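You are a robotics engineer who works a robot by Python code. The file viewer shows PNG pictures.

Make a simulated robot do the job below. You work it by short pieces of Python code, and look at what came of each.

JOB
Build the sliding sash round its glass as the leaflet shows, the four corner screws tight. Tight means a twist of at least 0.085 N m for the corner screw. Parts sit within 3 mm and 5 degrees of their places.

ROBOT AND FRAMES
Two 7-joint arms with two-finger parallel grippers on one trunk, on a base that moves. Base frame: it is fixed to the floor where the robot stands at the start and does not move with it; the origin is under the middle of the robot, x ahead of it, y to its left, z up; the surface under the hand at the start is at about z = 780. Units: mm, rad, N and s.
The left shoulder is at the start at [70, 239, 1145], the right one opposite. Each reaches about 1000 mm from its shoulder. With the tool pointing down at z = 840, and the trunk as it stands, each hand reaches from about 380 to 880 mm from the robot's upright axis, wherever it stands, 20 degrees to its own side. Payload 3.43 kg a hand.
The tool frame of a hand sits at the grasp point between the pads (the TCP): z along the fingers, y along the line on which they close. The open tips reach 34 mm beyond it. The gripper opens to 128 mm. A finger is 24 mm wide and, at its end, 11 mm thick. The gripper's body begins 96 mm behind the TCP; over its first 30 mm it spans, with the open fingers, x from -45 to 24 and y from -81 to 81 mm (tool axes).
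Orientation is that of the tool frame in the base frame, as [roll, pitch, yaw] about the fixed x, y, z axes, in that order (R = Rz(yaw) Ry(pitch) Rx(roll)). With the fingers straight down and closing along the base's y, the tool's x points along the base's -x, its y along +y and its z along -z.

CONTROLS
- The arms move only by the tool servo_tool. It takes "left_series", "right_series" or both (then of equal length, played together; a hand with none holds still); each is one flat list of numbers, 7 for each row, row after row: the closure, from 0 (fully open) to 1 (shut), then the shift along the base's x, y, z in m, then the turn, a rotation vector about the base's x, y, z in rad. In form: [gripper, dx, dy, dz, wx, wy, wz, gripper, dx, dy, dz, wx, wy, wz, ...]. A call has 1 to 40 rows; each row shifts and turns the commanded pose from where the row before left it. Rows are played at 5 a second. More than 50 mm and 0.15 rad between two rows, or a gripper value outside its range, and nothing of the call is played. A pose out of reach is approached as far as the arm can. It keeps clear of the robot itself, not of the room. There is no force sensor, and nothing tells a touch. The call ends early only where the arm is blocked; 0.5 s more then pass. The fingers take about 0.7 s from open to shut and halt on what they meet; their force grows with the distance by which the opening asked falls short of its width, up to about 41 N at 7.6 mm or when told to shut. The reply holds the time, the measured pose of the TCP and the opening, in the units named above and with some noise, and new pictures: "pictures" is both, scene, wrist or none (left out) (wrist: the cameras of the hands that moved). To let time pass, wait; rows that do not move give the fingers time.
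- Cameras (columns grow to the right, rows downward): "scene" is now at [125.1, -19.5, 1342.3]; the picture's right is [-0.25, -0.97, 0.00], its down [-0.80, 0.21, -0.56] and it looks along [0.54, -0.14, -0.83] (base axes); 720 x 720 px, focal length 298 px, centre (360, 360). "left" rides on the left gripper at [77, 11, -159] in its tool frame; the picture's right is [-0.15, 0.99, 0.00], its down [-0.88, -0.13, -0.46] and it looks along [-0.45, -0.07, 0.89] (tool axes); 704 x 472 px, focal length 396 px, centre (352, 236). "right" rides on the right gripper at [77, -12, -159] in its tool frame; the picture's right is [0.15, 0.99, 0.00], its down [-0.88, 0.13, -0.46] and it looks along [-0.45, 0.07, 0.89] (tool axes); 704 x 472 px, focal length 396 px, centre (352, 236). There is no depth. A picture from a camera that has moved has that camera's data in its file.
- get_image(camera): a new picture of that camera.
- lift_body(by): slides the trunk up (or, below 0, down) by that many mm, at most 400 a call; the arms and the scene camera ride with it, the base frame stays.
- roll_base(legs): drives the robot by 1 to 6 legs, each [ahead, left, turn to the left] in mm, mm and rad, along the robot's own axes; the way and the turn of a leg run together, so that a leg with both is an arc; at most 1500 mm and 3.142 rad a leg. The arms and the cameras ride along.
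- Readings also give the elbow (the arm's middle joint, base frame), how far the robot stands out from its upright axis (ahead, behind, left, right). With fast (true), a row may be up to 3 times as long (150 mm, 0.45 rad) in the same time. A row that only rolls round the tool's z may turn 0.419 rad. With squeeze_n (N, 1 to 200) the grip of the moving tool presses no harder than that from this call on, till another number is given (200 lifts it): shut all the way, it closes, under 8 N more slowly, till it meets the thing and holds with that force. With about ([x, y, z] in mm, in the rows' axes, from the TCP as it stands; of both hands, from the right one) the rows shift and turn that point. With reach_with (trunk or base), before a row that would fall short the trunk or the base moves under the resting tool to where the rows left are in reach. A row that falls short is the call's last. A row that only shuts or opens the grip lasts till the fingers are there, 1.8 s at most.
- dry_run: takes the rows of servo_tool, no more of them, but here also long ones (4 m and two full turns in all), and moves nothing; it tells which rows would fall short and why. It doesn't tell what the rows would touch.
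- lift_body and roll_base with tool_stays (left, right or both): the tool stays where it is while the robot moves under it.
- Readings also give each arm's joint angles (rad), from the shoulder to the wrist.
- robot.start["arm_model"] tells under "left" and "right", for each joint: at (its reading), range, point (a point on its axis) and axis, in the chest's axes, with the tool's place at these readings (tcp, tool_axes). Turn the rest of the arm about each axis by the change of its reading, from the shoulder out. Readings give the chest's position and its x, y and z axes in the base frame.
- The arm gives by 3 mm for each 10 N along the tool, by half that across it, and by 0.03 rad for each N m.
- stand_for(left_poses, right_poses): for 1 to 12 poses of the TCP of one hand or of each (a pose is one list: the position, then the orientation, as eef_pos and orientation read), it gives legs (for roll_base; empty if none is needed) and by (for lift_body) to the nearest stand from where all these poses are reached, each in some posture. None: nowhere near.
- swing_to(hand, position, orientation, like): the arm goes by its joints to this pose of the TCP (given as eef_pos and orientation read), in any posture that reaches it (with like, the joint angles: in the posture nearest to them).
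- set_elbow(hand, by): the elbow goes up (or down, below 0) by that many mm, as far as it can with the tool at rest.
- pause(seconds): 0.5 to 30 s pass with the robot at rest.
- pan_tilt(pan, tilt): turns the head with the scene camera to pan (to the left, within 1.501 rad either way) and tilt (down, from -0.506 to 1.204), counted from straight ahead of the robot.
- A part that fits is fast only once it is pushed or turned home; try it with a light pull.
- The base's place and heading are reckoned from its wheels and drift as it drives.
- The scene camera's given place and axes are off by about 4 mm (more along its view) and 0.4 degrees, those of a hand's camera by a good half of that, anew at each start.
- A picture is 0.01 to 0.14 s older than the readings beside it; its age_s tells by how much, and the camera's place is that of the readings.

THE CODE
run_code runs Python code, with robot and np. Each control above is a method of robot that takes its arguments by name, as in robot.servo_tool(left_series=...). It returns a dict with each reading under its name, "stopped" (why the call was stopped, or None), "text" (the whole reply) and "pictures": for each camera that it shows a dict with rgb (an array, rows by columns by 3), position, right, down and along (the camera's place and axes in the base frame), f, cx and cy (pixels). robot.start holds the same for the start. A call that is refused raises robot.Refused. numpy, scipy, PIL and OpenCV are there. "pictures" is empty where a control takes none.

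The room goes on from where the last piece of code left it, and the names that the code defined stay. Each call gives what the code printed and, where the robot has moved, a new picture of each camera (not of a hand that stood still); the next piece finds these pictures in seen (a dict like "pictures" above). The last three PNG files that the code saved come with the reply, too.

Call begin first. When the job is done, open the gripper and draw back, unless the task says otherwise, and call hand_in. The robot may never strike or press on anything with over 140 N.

Request:
begin()

```text
The code runs in /workdir/runs/start0.
t: 0.0
left_eef_pos: [509.4, 112.8, 1142.3]
left_orientation: [3.14, -0.002, 3.141]
left_opening: 128.0
left_joint angles: [1.747, 0.48, -1.129, 1.876, -1.239, 2.009, -1.635]
left_elbow: [454.3, 410.8, 1228.5]
right_eef_pos: [487.7, -352.6, 1087.7]
right_orientation: [-3.139, -0.001, -3.141]
right_opening: 128.0
right_joint angles: [1.634, 1.051, -1.112, 2.032, -1.299, 2.011, -2.094]
right_elbow: [305.2, -599.1, 1173.5]
trunk travel left (down, up): [-625.0, 315.0]
robot x, y, heading: [1.5, 0.1, 0.001]
stands out: [564.0, 299.0, 488.0, 680.0]
chest position: [5.4, -0.7, 1144.0]
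chest axes: [[1.0, 0.0, -0.0039], [0.0, 1.0, 0.001], [0.0039, -0.001, 1.0]]
head pan, tilt: [-0.255, 0.969]
at 0 s; pictures: scene, right, left
```

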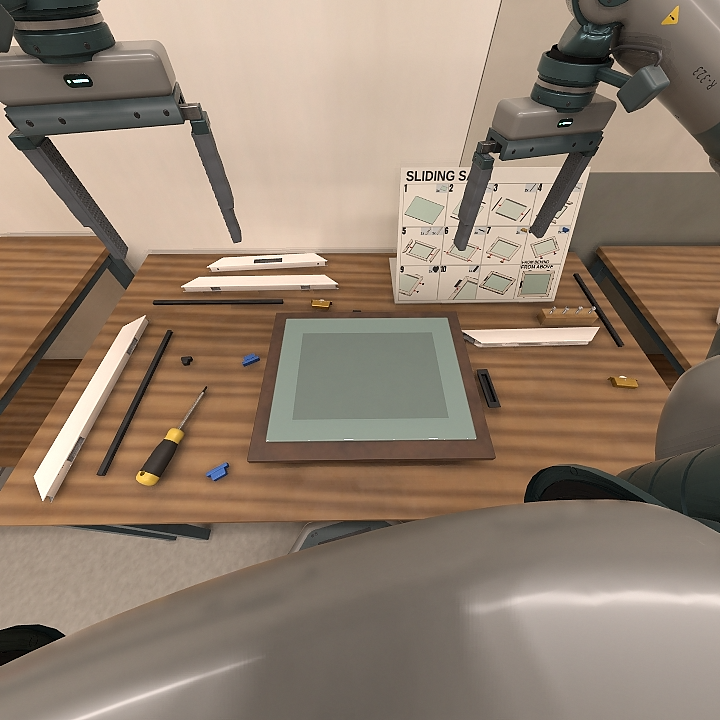

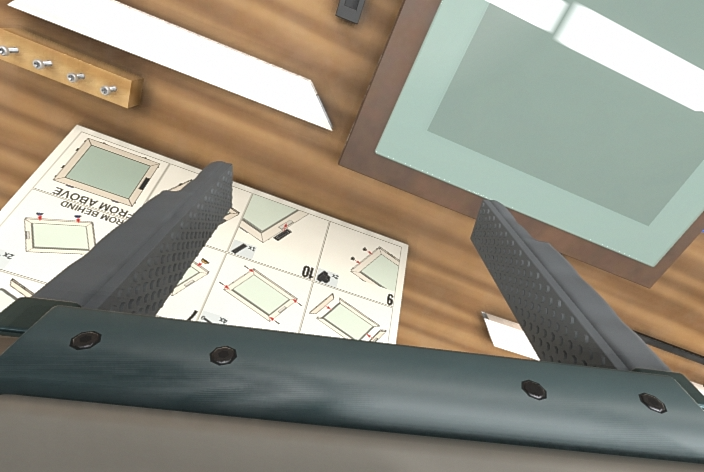

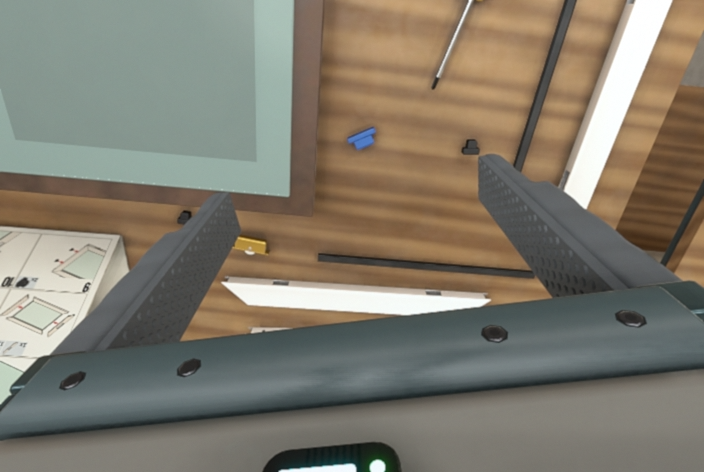

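```python
import numpy as np, cv2, json
from PIL import Image
print(robot.start.keys())
print(json.dumps(robot.start['arm_model'],default=lambda o:o.tolist() if hasattr(o,'tolist') else str(o)))
for k,v in robot.start['pictures'].items():
    print(k,{a:b for a,b in v.items() if a!='rgb'})
im=robot.start['pictures']['scene']['rgb']
Image.fromarray(im[150:320,380:610]).resize((1150,850),Image.LANCZOS).save('a.png')
print([m for m in dir(robot) if not m.startswith('_')])
```

```text
dict_keys(['stopped', 'text', 't', 'left_eef_pos', 'left_orientation', 'left_opening', 'left_joint angles', 'left_elbow', 'right_eef_pos', 'right_orientation', 'right_opening', 'right_joint angles', 'right_elbow', 'trunk travel left (down, up)', 'robot x, y, heading', 'stands out', 'chest position', 'chest axes', 'head pan, tilt', 'pictures', 'arm_model'])
{"left": {"at": [1.74725, 0.47979, -1.12836, 1.87658, -1.23901, 2.0094, -1.63468], "range": [[-1.15192, 2.96706], [-0.40143, 2.56563], [-2.56563, 2.56563], [0.03491, 2.51327], [-2.86234, 2.86234], [-2.00713, 2.00713], [-3.00197, 3.00197]], "point": [[65.5, 164.4, 0.5], [65.5, 240.5, 0.4], [177.7, 299.9, 20.8], [450.3, 412.2, 84.6], [486.7, 321.4, 140.3], [499.4, 114.7, 237.7], [499.7, 114.6, 182.7]], "axis": [[0.0, -1.0, 0.001], [-0.1793, 0.0009, 0.9838], [-0.8727, -0.4617, -0.1587], [0.3564, -0.3806, -0.8533], [-0.0553, 0.9031, -0.4259], [0.9979, 0.0642, 0.0065], [-0.0066, 0.001, 1.0]], "slides": [false, false, false, false, false, false, false], "tcp": [500.9, 114.5, 1.8], "tool_axes": [[-1.0, -0.0003, -0.0066], [-0.0003, 1.0, -0.001], [0.0066, -0.001, -1.0]]}, "right": {"at": [1.63415, 1.05086, -1.1116, 2.03087, -1.29783, 2.01027, -2.09352], "range": [[-1.15192, 2.96706], [-0.40143, 2.56563], [-2.56563, 2.56563], [0.03491, 2.51327], [-2.86234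, 2.86234], [-2.00713, 2.00713], [-3.00197, 3.00197]], "point": [[65.5, -162.2, 0.8], [65.5, -238.3, 0.8], [129.2, -349.9, 5.2], [302.2, -595.6, 31.6], [375.9, -530.0, 85.9], [478.6, -350.3, 183.7], [479.0, -350.4, 128.7]], "axis": [[0.0, -1.0, 0.001], [0.0672, -0.001, -0.9977], [0.4957, -0.8678, 0.0342], [-0.4441, -0.2194, 0.8687], [0.4487, 0.7847, 0.4276], [-0.8665, 0.4991, -0.0066], [0.0069, -0.0012, -1.0]], "slides": [false, false, false, false, false, false, false], "tcp": [480.2, -350.6, -52.3], "tool_axes": [[-1.0, -0.0003, -0.0069], [-0.0003, 1.0, -0.0012], [0.0069, -0.0012, -1.0]]}}
scene {'position': array([ 125.1,  -19.5, 1342.3]), 'right': array([-2.521e-01, -9.677e-01,  1.000e-04]), 'down': array([-0.7999,  0.2083, -0.5628]), 'along': array([ 0.5446, -0.1419, -0.8266]), 'f': 297.6, 'cx': 360.0, 'cy': 360.0, 'age_s': 0.018}
right {'position': array([ 411.2, -364.1, 1246.7]), 'right': array([-0.1474,  0.9891, -0.    ]), 'down': array([0.8802, 0.1311, 0.4561]), 'along': array([ 0.4512,  0.0672, -0.8899]), 'f': 395.5, 'cx': 352.0, 'cy': 236.0, 'age_s': 0.046}
left {'position': array([ 434. ,  122.4, 1302.9]), 'right': array([1.455e-01, 9.894e-01, 1.000e-04]), 'down': array([ 0.8811, -0.1295,  0.4547]), 'along': array([ 0.4499, -0.0661, -0.8906]), 'f': 395.5, 'cx': 352.0, 'cy': 236.0, 'age_s': 0.054}
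['Refused', 'start']
at 0 s; pictures: a.png
```

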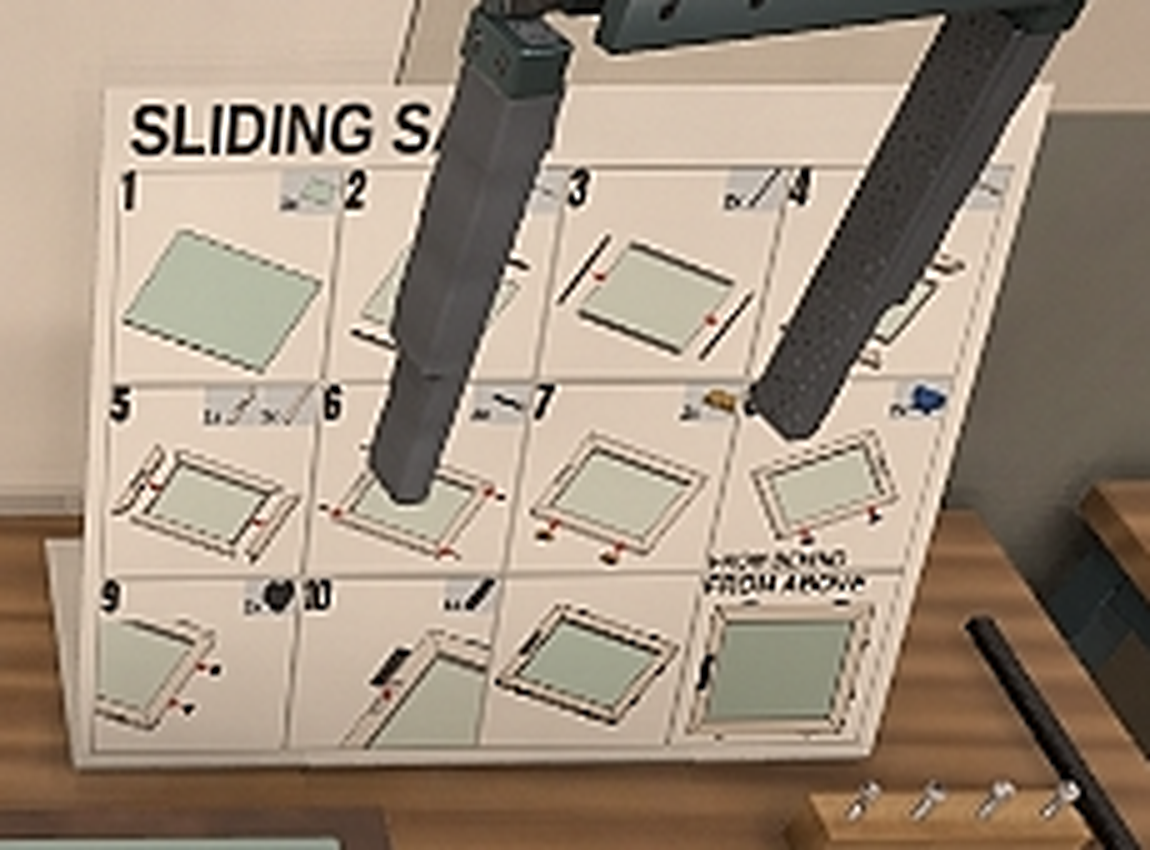

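```python
from scipy.spatial.transform import Rotation as Rot
np.set_printoptions(precision=3,suppress=True,linewidth=160)
S={'last':robot.start}
def Rm(o): return Rot.from_euler('xyz',o).as_matrix()
def eul(R): return Rot.from_matrix(R).as_euler('xyz')
def ray(c,u,v):
    d=np.array(c['along'])+np.array(c['right'])*(u-c['cx'])/c['f']+np.array(c['down'])*(v-c['cy'])/c['f']
    return d/np.linalg.norm(d)
def onz(c,u,v,z):
    d=ray(c,u,v);p=np.array(c['position']);return p+d*(z-p[2])/d[2]
def proj(c,P):
    q=np.array(P,float)-np.array(c['position']);z=q@np.array(c['along'])
    return np.stack([c['cx']+c['f']*(q@np.array(c['right']))/z,c['cy']+c['f']*(q@np.array(c['down']))/z],-1)
def tri(obs):
    A=np.zeros((3,3));b=np.zeros(3)
    for c,u,v in obs:
        d=ray(c,u,v);M=np.eye(3)-np.outer(d,d);A+=M;b+=M@np.array(c['position'])
    P=np.linalg.solve(A,b)
    return P,[np.round(proj(c,P)-[u,v],1).tolist() for c,u,v in obs]
c=robot.start['pictures']['scene']
for n,u,v in [('board nl',248,461),('board nr',495,458),('board fr',457,312),('board fl',276,313),('glass nl',266,441),('glass nr',476,439),('glass fr',448,318),('glass fl',286,319),('leaf bl',396,303),('leaf br',554,301),('table fl',148,254),('table near',0,524),('table near2',380,519),('tab r',668,390),('sd',145,480),('sd tip',206,387),('screws',568,318)]:
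    print(n,onz(c,u,v,780).round())
cr=robot.start['pictures']['right']
print(tri([(c,396,303),(cr,408,244)]),tri([(c,554,301),(cr,79,125)]))
print(tri([(c,457,312),(cr,339,164)]),tri([(c,448,318),(cr,375,152)]))
cl=robot.start['pictures']['left']
print(tri([(c,276,313),(cl,313,214)]),tri([(c,286,319),(cl,289,197)]))
```

```text
board nl [328. 142. 780.]
board nr [ 218. -304.  780.]
board fr [ 577. -395.  780.]
board fl [691.  55. 780.]
glass nl [358. 107. 780.]
glass nr [ 260. -287.  780.]
glass fr [ 564. -364.  780.]
glass fl [664.  33. 780.]
leaf bl [ 647. -253.  780.]
leaf br [ 549. -660.  780.]
table fl [1031.  405.  780.]
table near [327. 546. 780.]
table near2 [175. -67. 780.]
tab r [ 254. -734.  780.]
sd [341. 323. 780.]
sd tip [511. 223. 780.]
screws [ 487. -657.  780.]
(array([ 648.139, -253.206,  779.769]), [[-0.2, -0.2], [-0.2, -0.4]]) (array([ 553.48 , -667.027,  773.745]), [[0.1, 0.0], [0.2, 0.2]])
(array([ 536.694, -360.009,  831.366]), [[-0.3, -0.2], [-0.4, -0.7]]) (array([ 515.224, -324.866,  843.107]), [[-0.2, -0.2], [-0.3, -0.5]])
(array([626.3  ,  45.564, 845.185]), [[0.5, -0.5], [0.9, -0.8]]) (array([595.517,  23.803, 853.596]), [[0.9, -1.0], [1.9, -1.6]])
at 0 s; pictures: none, as the robot has not moved
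```

```python
import time
G={'left':0.0,'right':0.0}
CMD={}
def upd(r):
    S['last']=r
    if r.get('stopped'): print('STOPPED:',r['stopped'])
    return r
def pose(h):
    r=S['last'];return np.array(r[h+'_eef_pos'],float),Rm(r[h+'_orientation'])
def sync(h): CMD[h]=pose(h)
sync('left');sync('right')
def rows_to(p0,R0,p1,R1,g,step=40,astep=0.13,n=None):
    d=np.array(p1,float)-p0; w=Rot.from_matrix(R1@R0.T).as_rotvec()
    if n is None: n=max(1,int(np.ceil(max(np.linalg.norm(d)/step,np.linalg.norm(w)/astep)-1e-9)))
    return [[g,*(d/n/1000),*(w/n)] for i in range(n)]
def flat(rows): return [float(x) for r in rows for x in r]
def play(h,rows,**kw):
    r=None
    for i in range(0,len(rows),40):
        r=upd(robot.servo_tool(**{h+'_series':flat(rows[i:i+40])},**kw))
        if r.get('stopped'): break
    return r
def mv(h,p=None,R=None,g=None,step=40,astep=0.13,quiet=False,**kw):
    p0,R0=CMD[h]
    p=p0 if p is None else np.array(p,float); R=R0 if R is None else R
    if g is not None: G[h]=g
    r=play(h,rows_to(p0,R0,p,R,G[h],step,astep),**kw)
    CMD[h]=(p.copy(),R.copy())
    pm,Rr=pose(h)
    e=pm-p; ea=Rot.from_matrix(Rr@R.T).as_rotvec()
    if r.get('stopped'):
        print(r['text']); sync(h)
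    if not quiet: print(h,'at',pm.round(1),'err',e.round(1),ea.round(3),'open',r[h+'_opening'],'t',r['t'])
    return r
def Rz(a): return Rot.from_euler('z',a).as_matrix()
def Ry(a): return Rot.from_euler('y',a).as_matrix()
def Rx(a): return Rot.from_euler('x',a).as_matrix()
RD=np.diag([-1.,1,-1])
def down(yaw=0,pitch=0): return Rz(yaw)@Ry(-pitch)@RD   # pitch>0: fingers lean forward
def dry(h,p,R):
    p0,R0=CMD[h]
    r=robot.dry_run(**{h+'_series':flat(rows_to(p0,R0,p,R,G[h])[:40])});return r['text']
def img(cam):
    r=robot.get_image(camera=cam);return r['pictures'][cam]
def save(c,name,box=None,s=1,rot=False):
    im=c['rgb'] if isinstance(c,dict) else c
    if box is not None: im=im[box[1]:box[3],box[0]:box[2]]
    I=Image.fromarray(im)
    if s!=1: I=I.resize((int(I.width*s),int(I.height*s)),Image.BICUBIC)
    if rot: I=I.rotate(180)
    I.save(name)
CAMT={'left':np.array([77,11,-159.]),'right':np.array([77,-12,-159.])}
Rl=down(-0.23,0.72)
cam=np.array([676,-478,908])+290*np.array([-0.836,0.19,0.515])
pl=cam-Rl@CAMT['right'];print(pl,pl+34*Rl[:,2])
print(dry('right',pl,Rl))
```

```text
[ 594.742 -448.315  988.586] [ 616.57  -453.426  963.024]
every row is in reach
at 0 s; pictures: scene
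```

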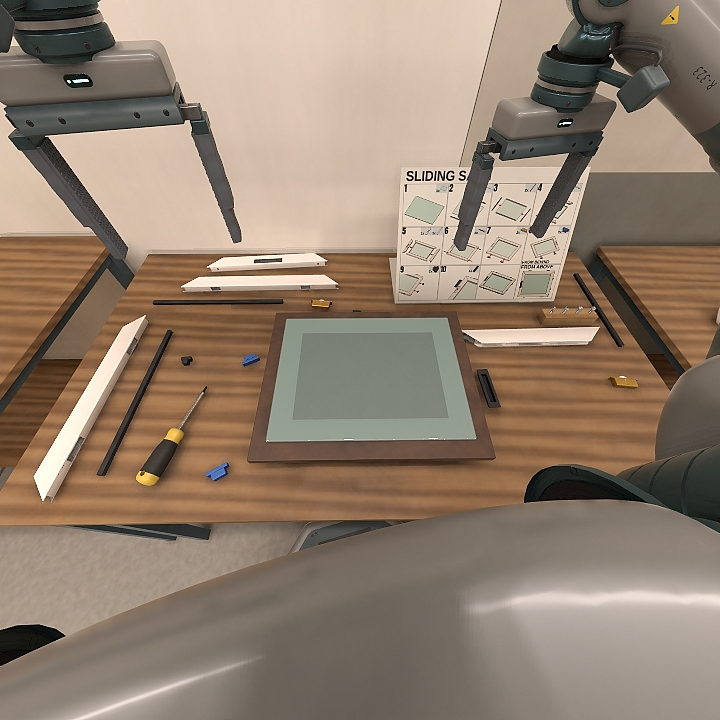

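```python
Rl=down(-0.23,0.66)
mv('right',[590,-440,985],Rl)
c=img('right');save(c,'a.png',s=2,rot=True)
```

```text
right at [ 590.3 -439.1  985.5] err [0.3 0.9 0.5] [-0.001  0.002 -0.002] open 128.0 t 2.5
at 2 s; pictures: scene, right, a.png
```

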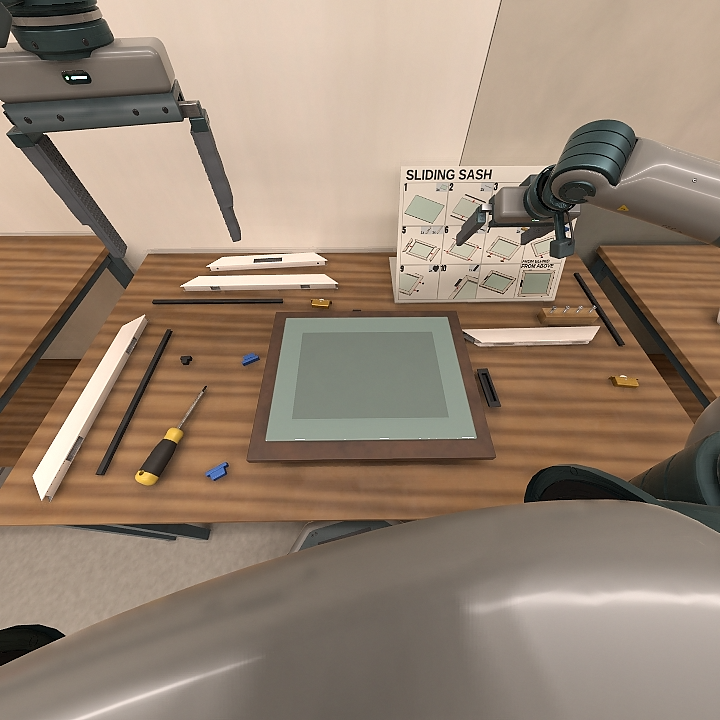

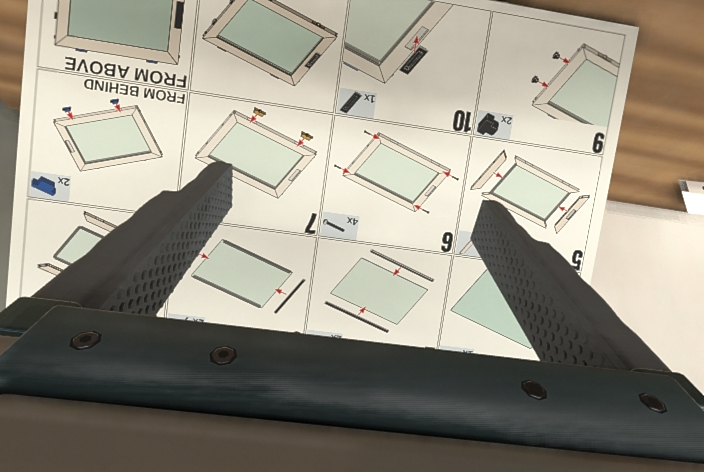

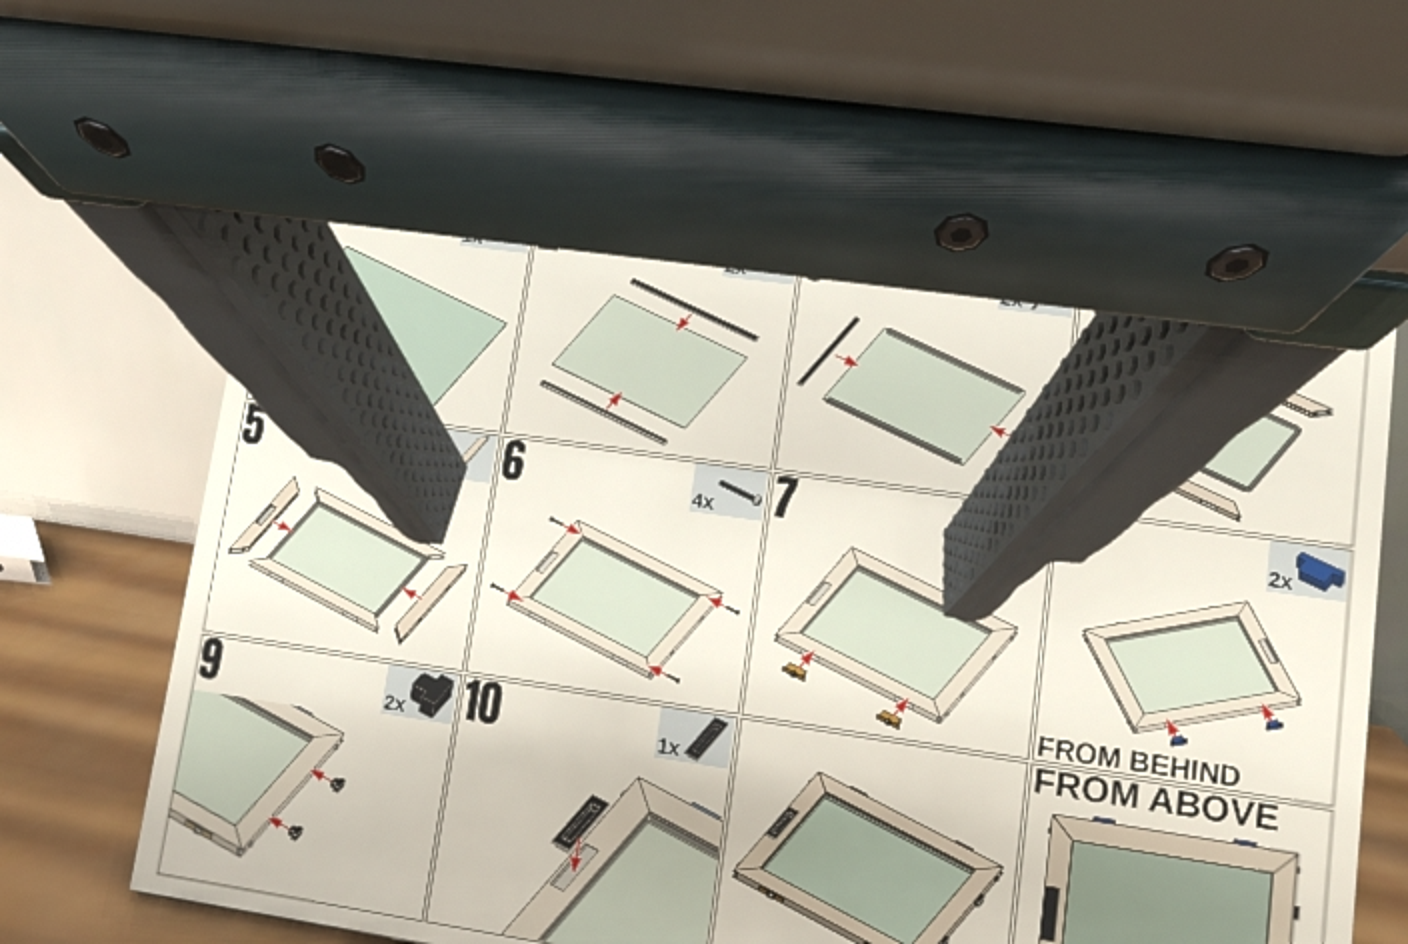

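```python
LV=[c]
eu=np.array([553.5-648,-667+253,0.]);eu/=np.linalg.norm(eu)
ev=np.array([150,-37,257.]);ev-=eu*(ev@eu);ev/=np.linalg.norm(ev)
nl=np.cross(eu,ev);print(nl)
O=np.array([648,-253,779.])
def rect(c,O,eu,ev,u0,u1,v0,v1,s):
    U,V=np.meshgrid(np.arange(u0,u1,1/s),np.arange(v1,v0,-1/s))
    P=O+U[...,None]*eu+V[...,None]*ev
    q=proj(c,P).astype(np.float32)
    return cv2.remap(c['rgb'],q[...,0]-0.5,q[...,1]-0.5,cv2.INTER_CUBIC)
Rl=down(-0.23,0.8)
base=O+eu*110+ev*270+nl*70
mv('right',base,Rl); c=img('right');LV.append(c)
save(rect(c,O,eu,ev,-10,300,90,310,4),'a.png')
mv('right',base+eu*210,Rl); c=img('right');LV.append(c)
save(rect(c,O,eu,ev,130,440,90,310,4),'b.png')
```

```text
[-0.836  0.191  0.515]
right at [ 700.9 -377.  1045.4] err [ 0.3  0.8 -1.1] [-0.002 -0.003 -0.002] open 128.0 t 3.8
right at [ 654.4 -581.6 1047.5] err [0.5 1.  1. ] [ 0.002 -0.001  0.002] open 128.0 t 6.1
at 6 s; pictures: scene, right, a.png, b.png
```

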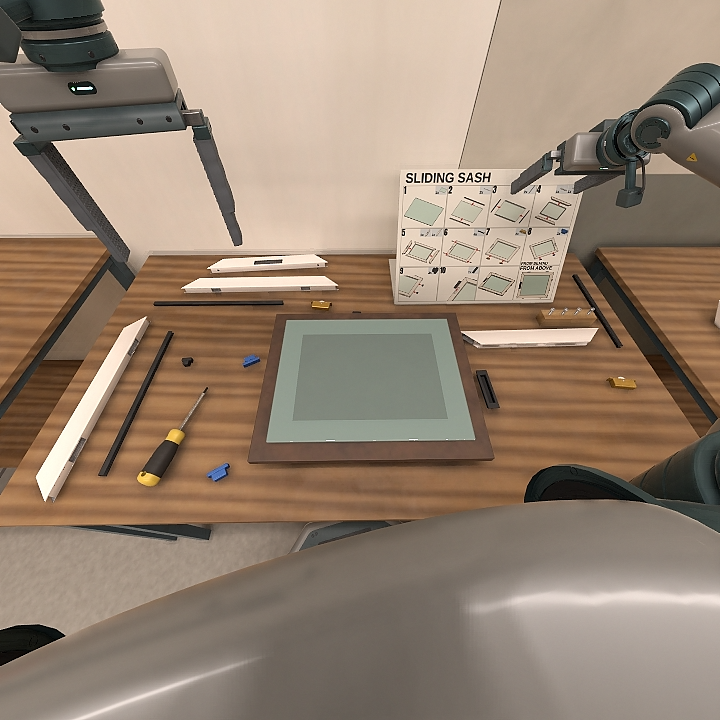

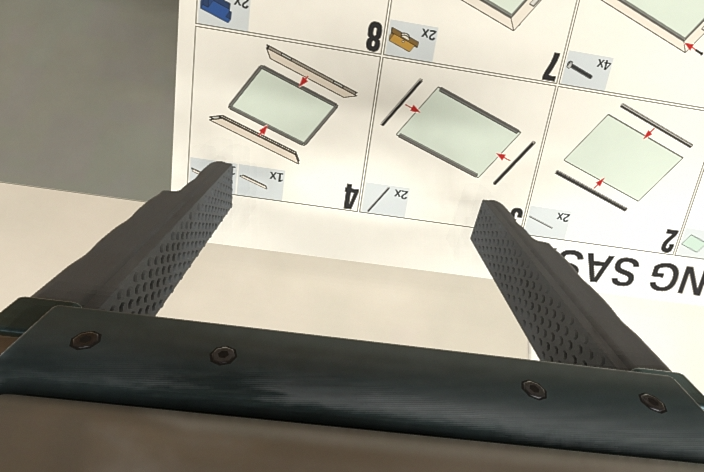

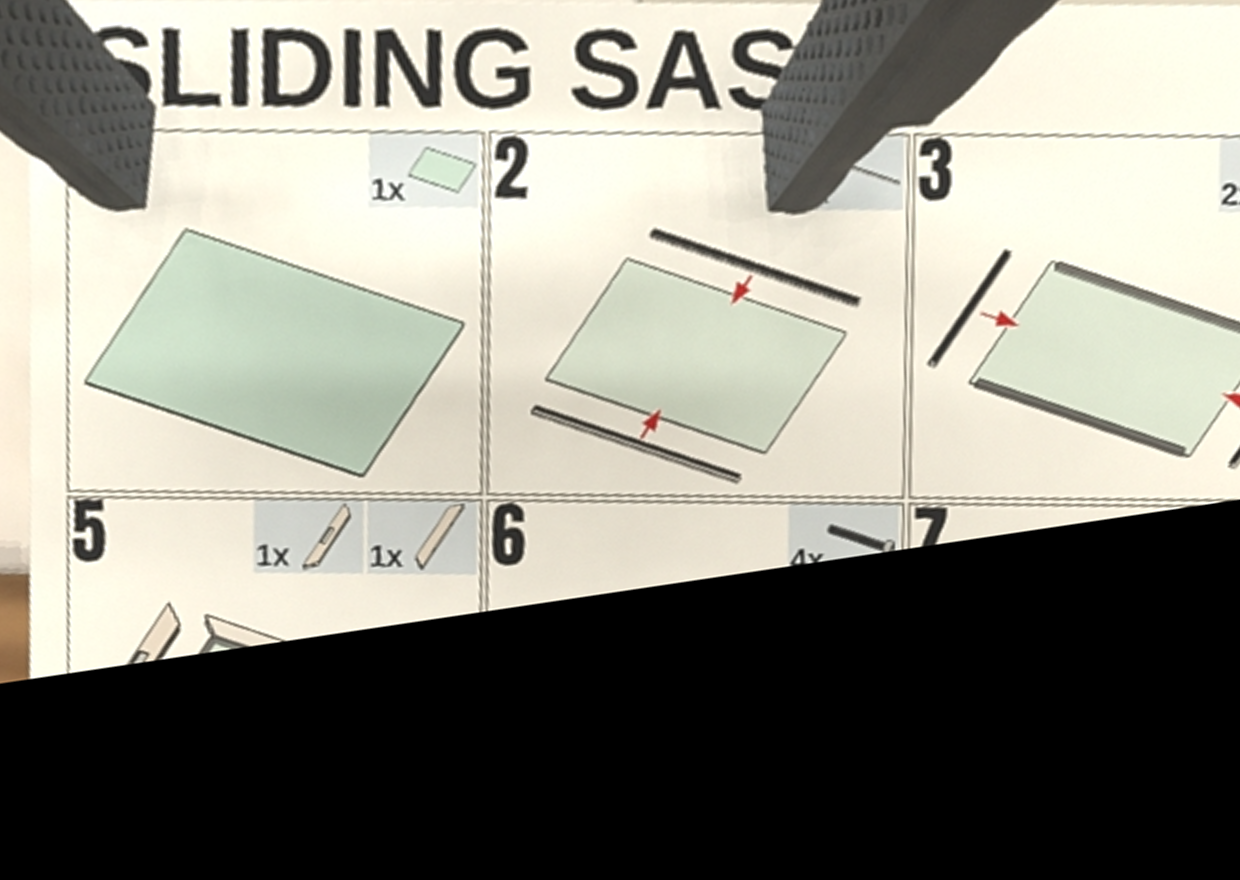

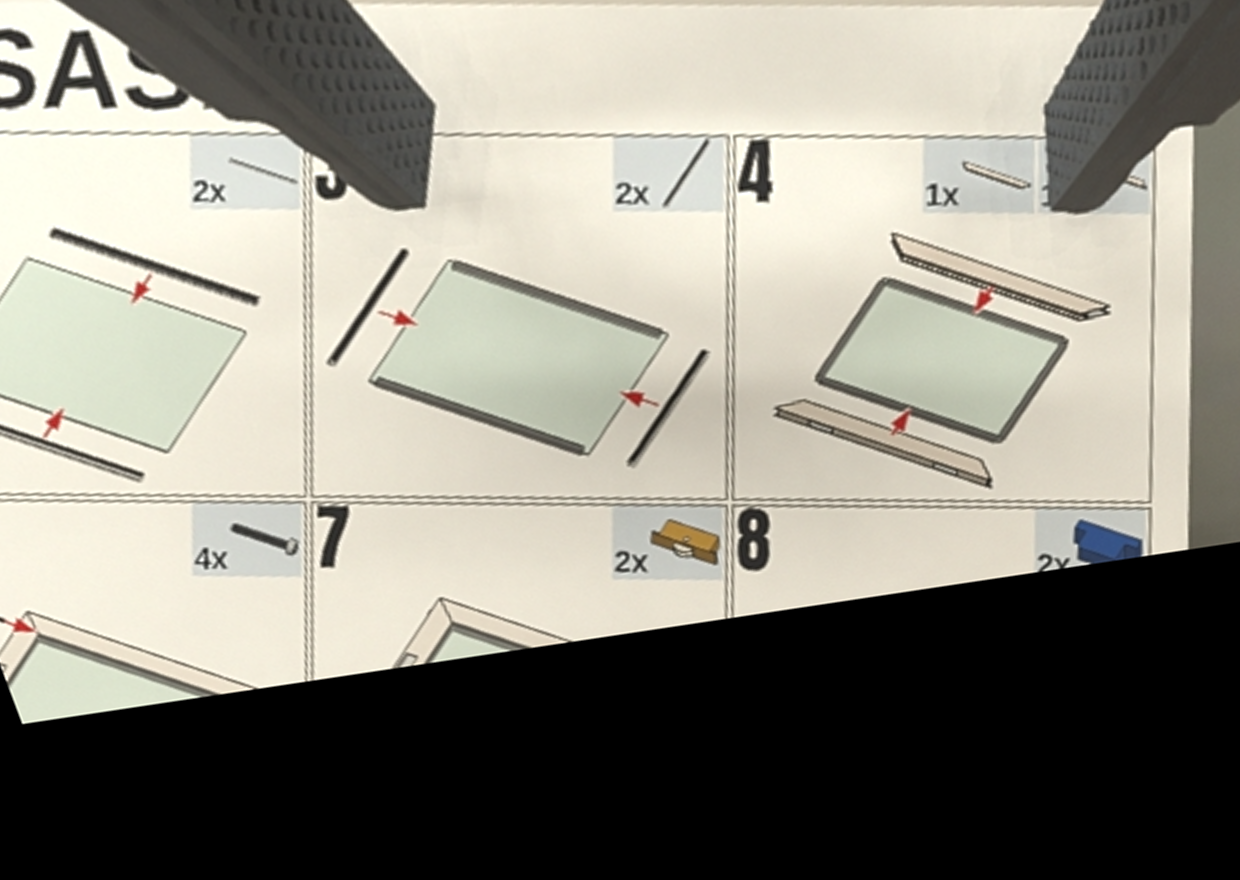

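```python
Rl=down(-0.23,0.75)
mv('right',O+eu*310+ev*165+nl*65,Rl); c=img('right');LV.append(c)
save(rect(c,O,eu,ev,200,425,75,185,6),'a.png')
mv('right',O+eu*100+ev*165+nl*65,Rl); c=img('right');LV.append(c)
save(rect(c,O,eu,ev,0,225,75,185,6),'b.png')
```

```text
right at [ 607.5 -561.5  955.6] err [-0.1  0.2  1.7] [ 0.001 -0.009  0.002] open 128.0 t 7.3
right at [ 656.9 -356.3  953.8] err [ 2.6  0.7 -0.1] [ 0.002 -0.008  0.001] open 128.0 t 9.7
at 10 s; pictures: scene, right, a.png, b.png
```

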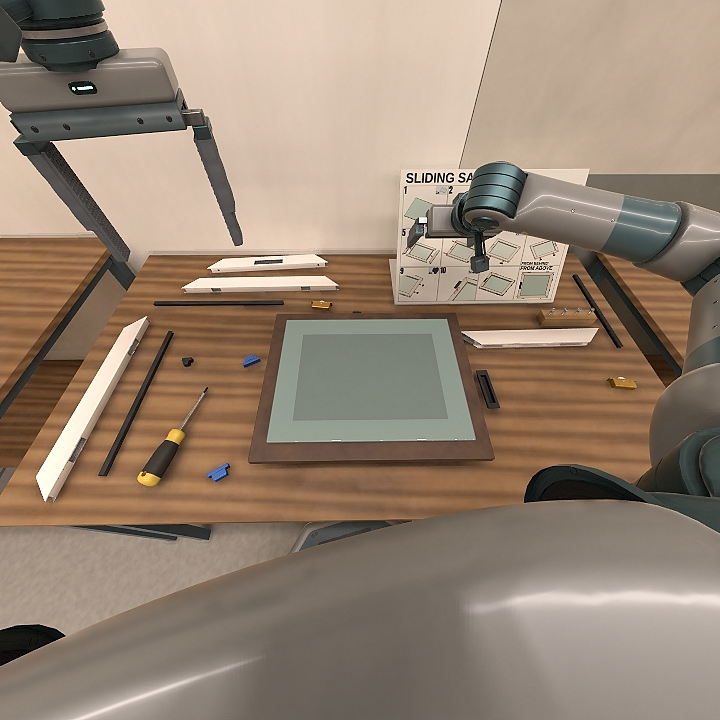

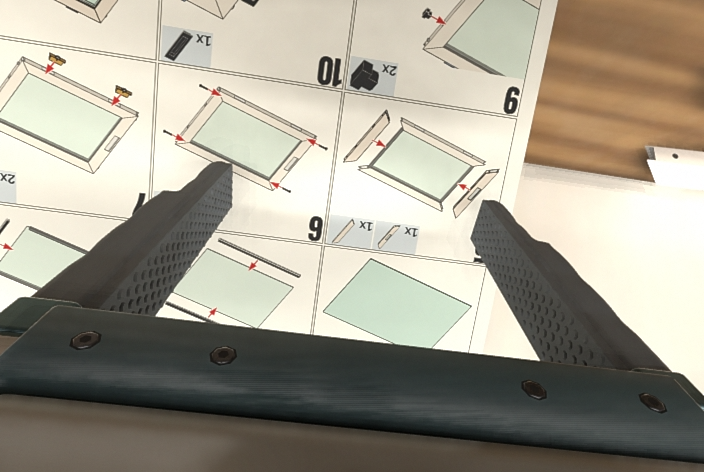

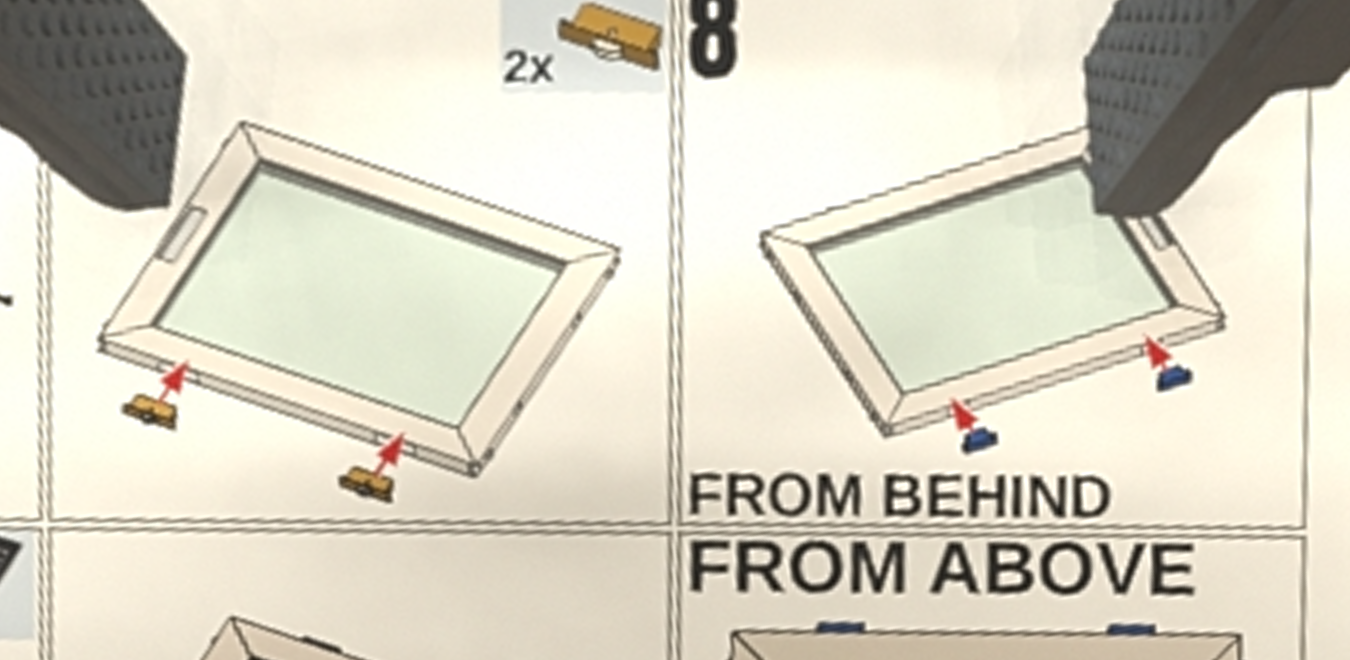

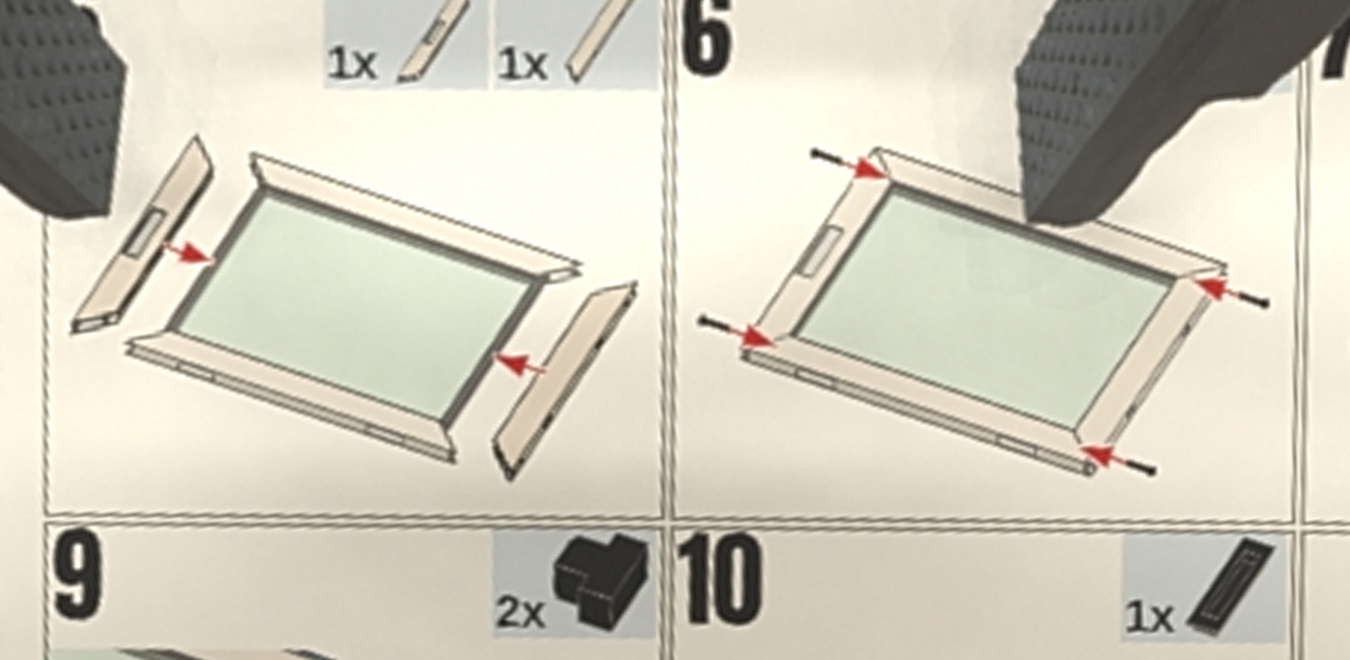

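```python
Rl=down(-0.23,0.6)
mv('right',O+eu*100+ev*105+nl*70,Rl); c=img('right');LV.append(c)
save(rect(c,O,eu,ev,0,225,-5,105,6),'a.png')
mv('right',O+eu*310+ev*105+nl*70,Rl); c=img('right');LV.append(c)
save(rect(c,O,eu,ev,200,425,-5,105,6),'b.png')
```

```text
right at [ 619.2 -348.7  906.1] err [-0.8  0.5  1. ] [ 0.003 -0.003  0.001] open 128.0 t 10.7
right at [ 573.1 -552.   904.8] err [-0.2  1.9 -0.3] [ 0.002 -0.002 -0.   ] open 128.0 t 13.2
at 13 s; pictures: scene, right, a.png, b.png
```

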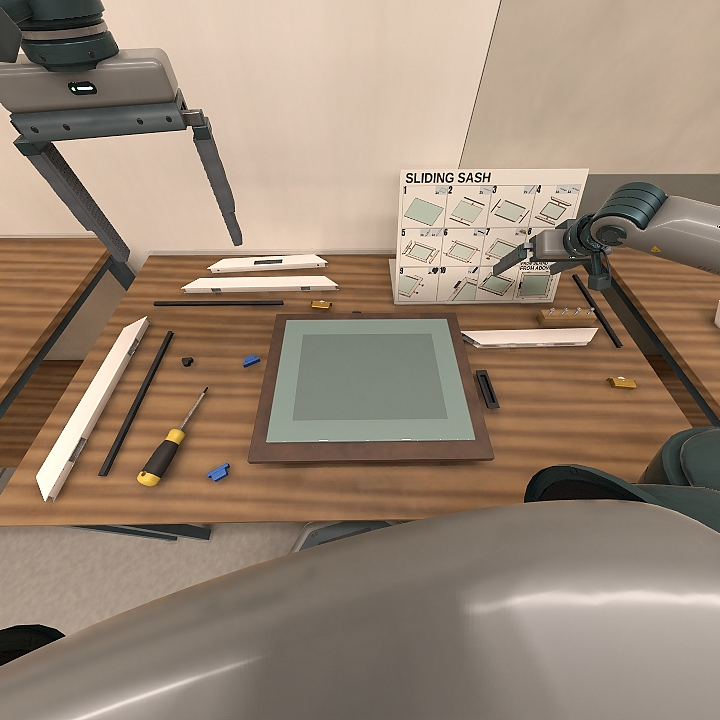

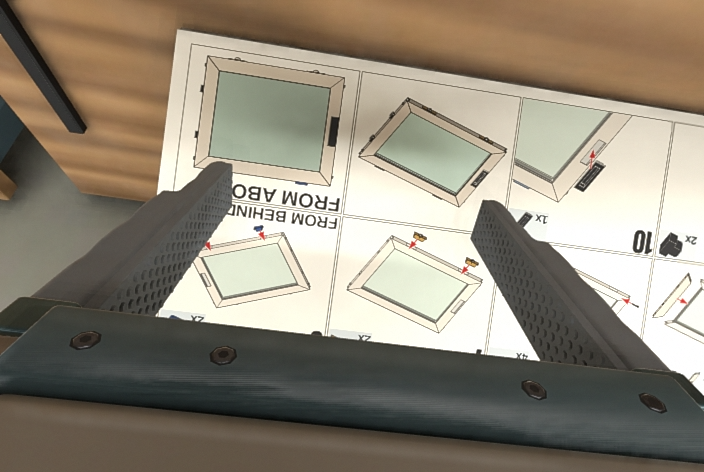

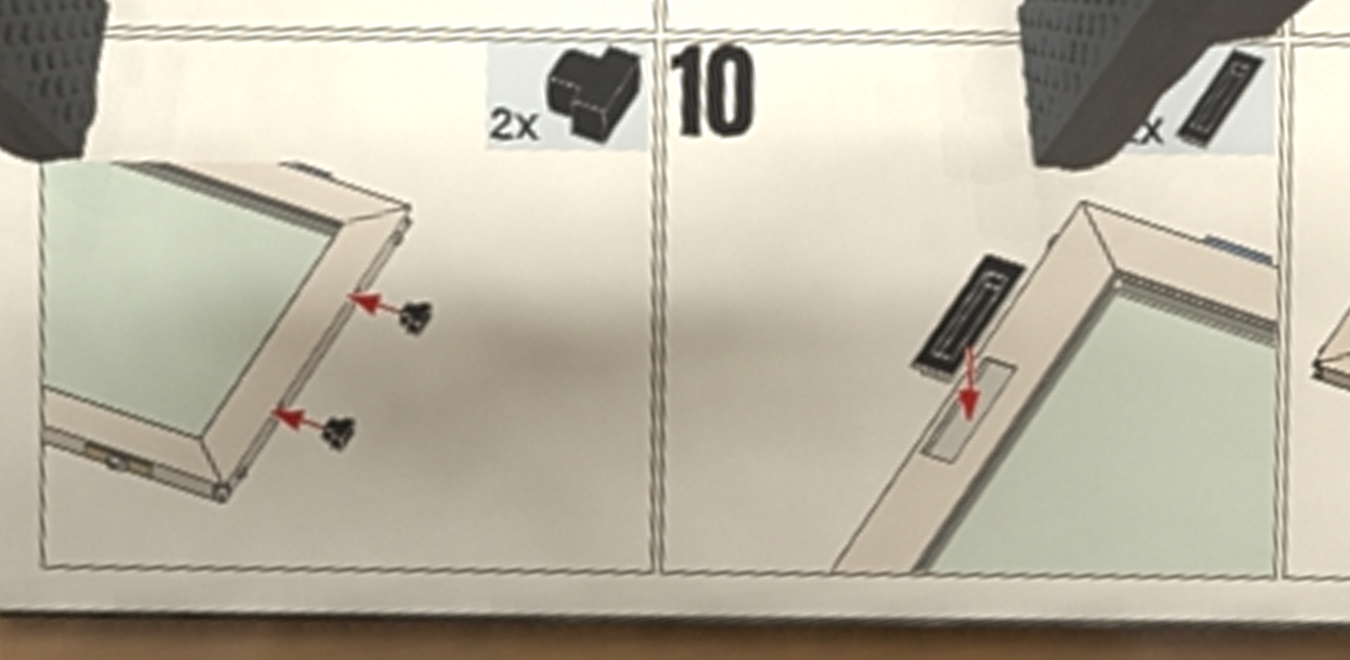

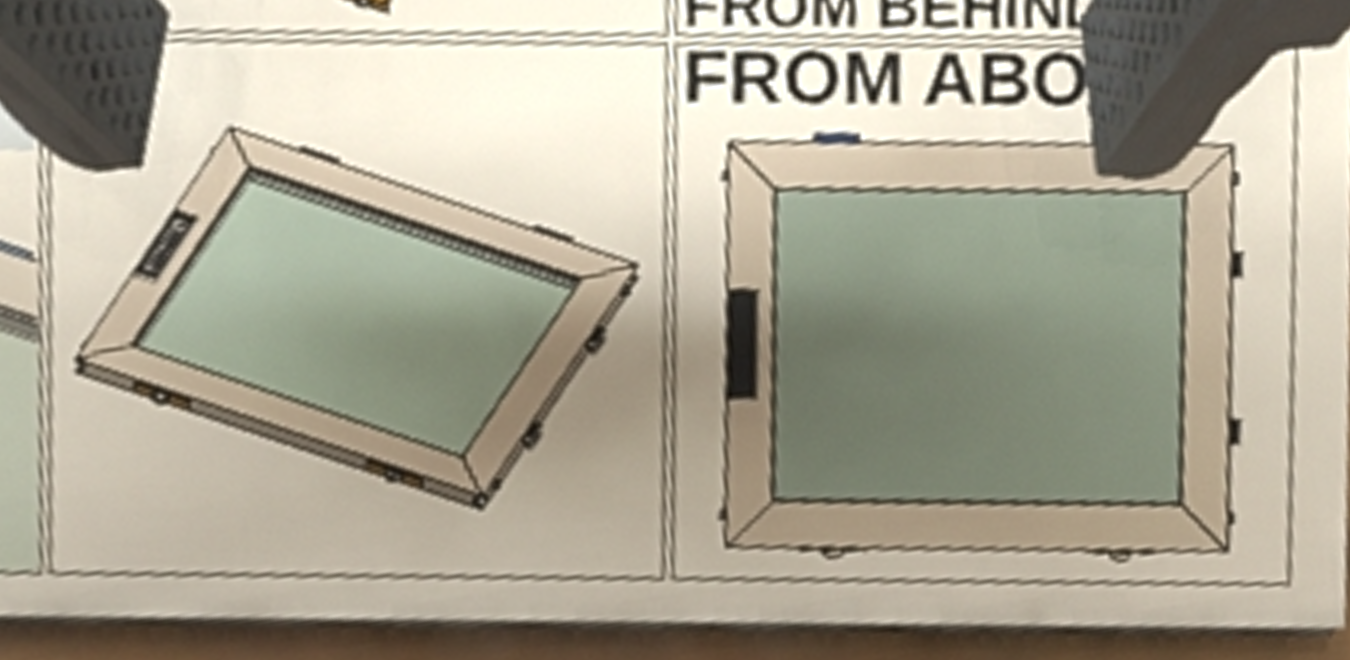

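```python
TH=-0.24
def camto(h,campos,R,**kw): return mv(h,np.array(campos,float)-R@CAMT[h],R,**kw)
mv('right',[520,-540,1000],down(TH,0.2))
SV=[]
mv('right',[420,-600,940],down(TH,-0.25)); c=img('right');SV.append(c);save(c,'a.png',s=1.5,rot=True)
mv('right',[330,-420,960],down(TH,-0.25)); c=img('right');SV.append(c);save(c,'b.png',s=1.5,rot=True)
mv('right',[600,-170,980],down(TH,-0.25)); c=img('right');SV.append(c);save(c,'c.png',s=1.5,rot=True)
```

```text
right at [ 520.1 -539.5 1002.3] err [0.1 0.5 2.3] [ 0.002 -0.005  0.004] open 128.0 t 14.4
right at [ 420.3 -599.9  940.5] err [0.3 0.1 0.5] [ 0.003 -0.003 -0.001] open 128.0 t 15.8
right at [ 330.2 -420.7  961.4] err [ 0.2 -0.7  1.4] [ 0.003 -0.002 -0.001] open 128.0 t 18.1
right at [ 600.6 -169.2  979.7] err [ 0.6  0.8 -0.3] [ 0.001 -0.001 -0.001] open 128.0 t 21.3
at 21 s; pictures: scene, right, a.png, b.png, c.png
```

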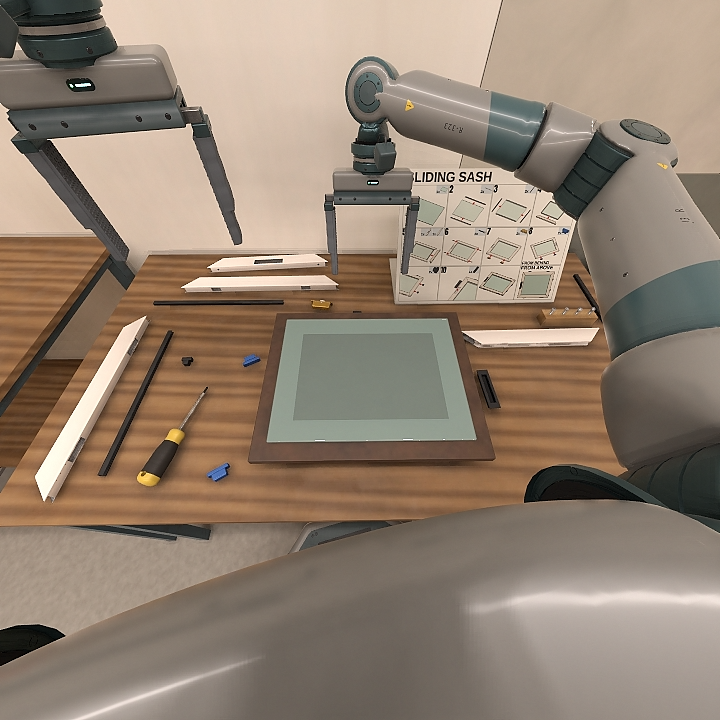

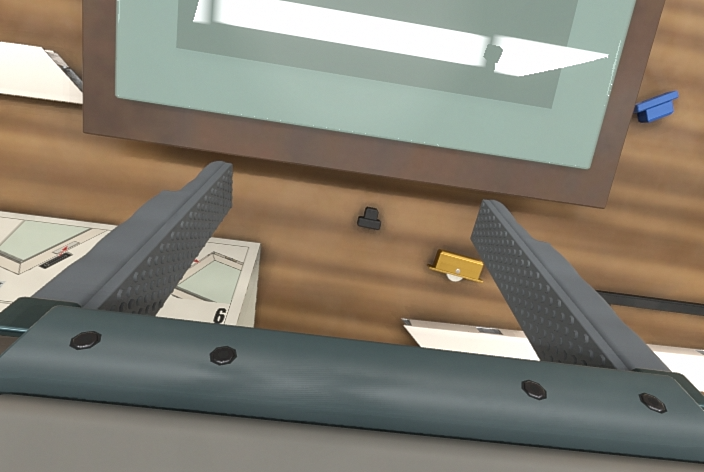

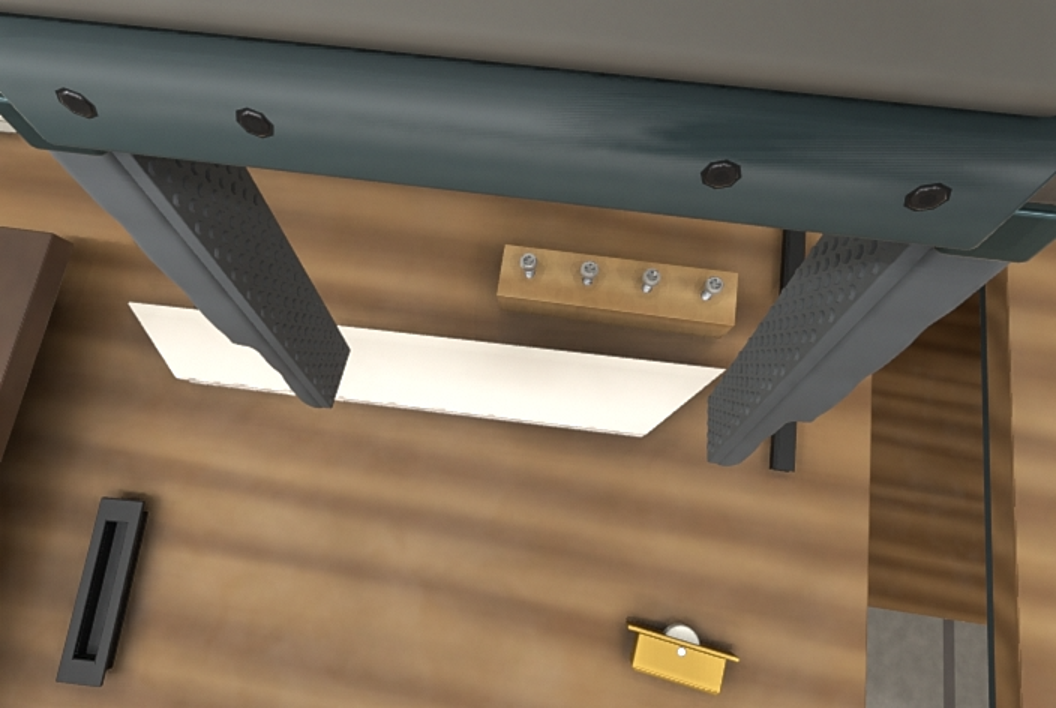

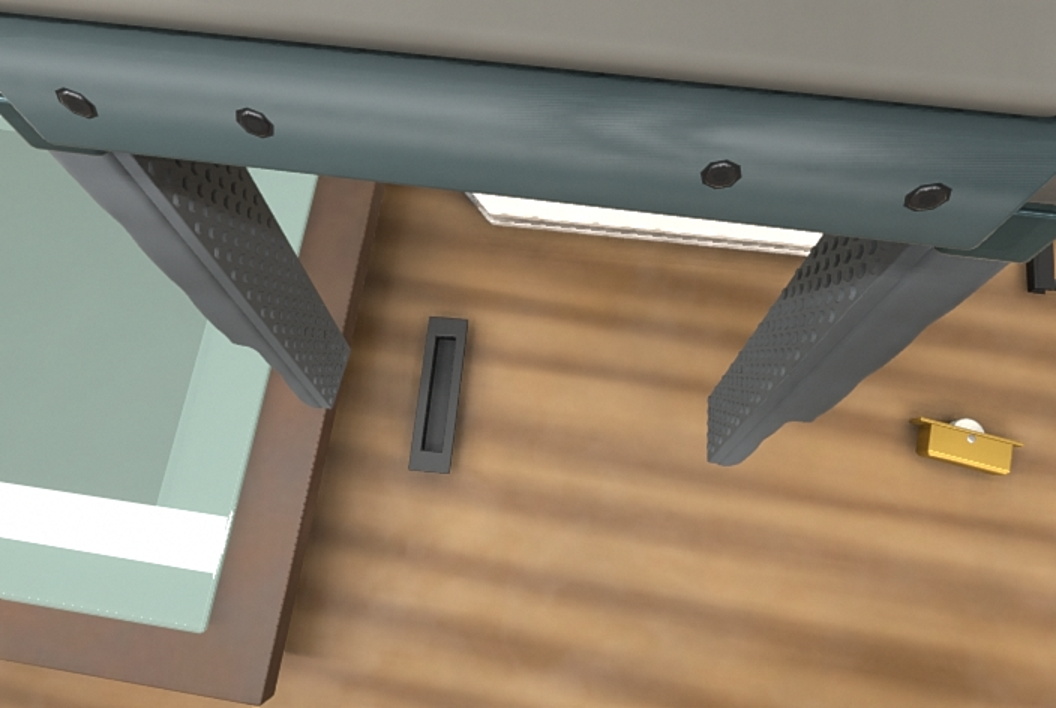

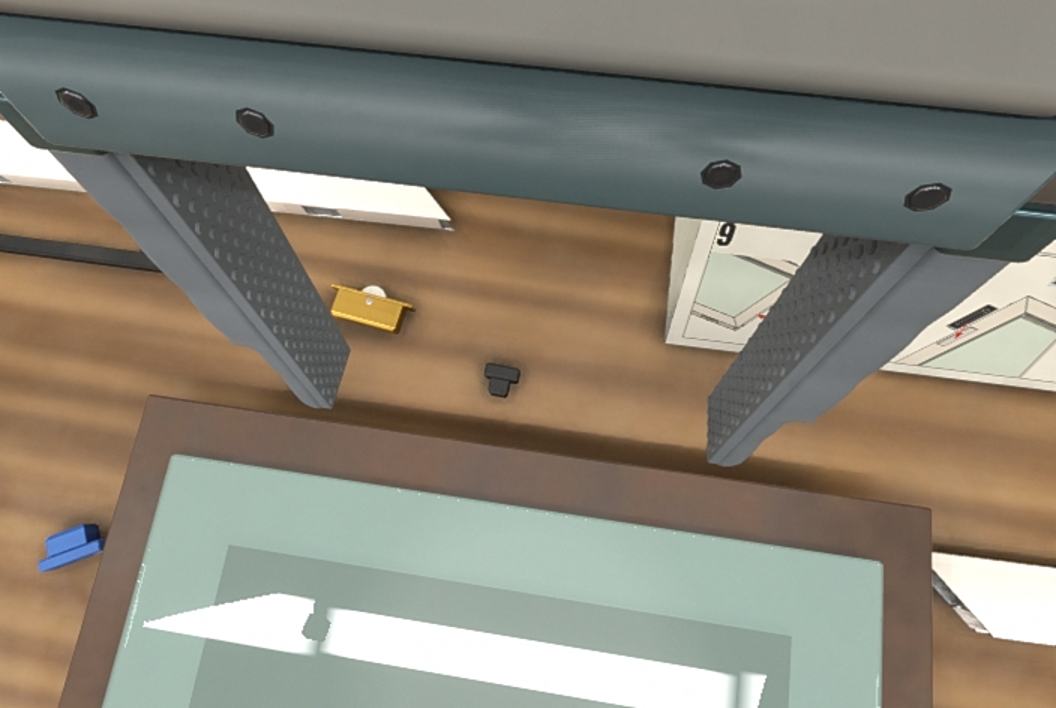

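```python
mv('right',[450,-400,1050],down(TH,0))
mv('left',[780,200,1000],down(TH,0.0)); c=img('left');SV.append(c);save(c,'a.png',s=1.5,rot=True)
mv('left',[560,380,1000],down(TH,-0.25)); c=img('left');SV.append(c);save(c,'b.png',s=1.5,rot=True)
mv('left',[400,330,1000],down(TH,-0.25)); c=img('left');SV.append(c);save(c,'c.png',s=1.5,rot=True)
```

```text
right at [ 449.5 -399.9 1050.9] err [-0.5  0.1  0.9] [-0.001  0.001  0.   ] open 128.0 t 24.1
left at [ 779.4  199.4 1000.6] err [-0.6 -0.6  0.6] [-0.001  0.    -0.002] open 128.0 t 27.0
left at [ 559.5  381.9 1000.2] err [-0.5  1.9  0.2] [ 0.001 -0.003 -0.001] open 128.0 t 29.1
left at [ 400.8  331.3 1000.7] err [0.8 1.3 0.7] [ 0.004 -0.002 -0.003] open 128.0 t 30.6
at 31 s; pictures: scene, right, left, a.png, b.png, c.png
```

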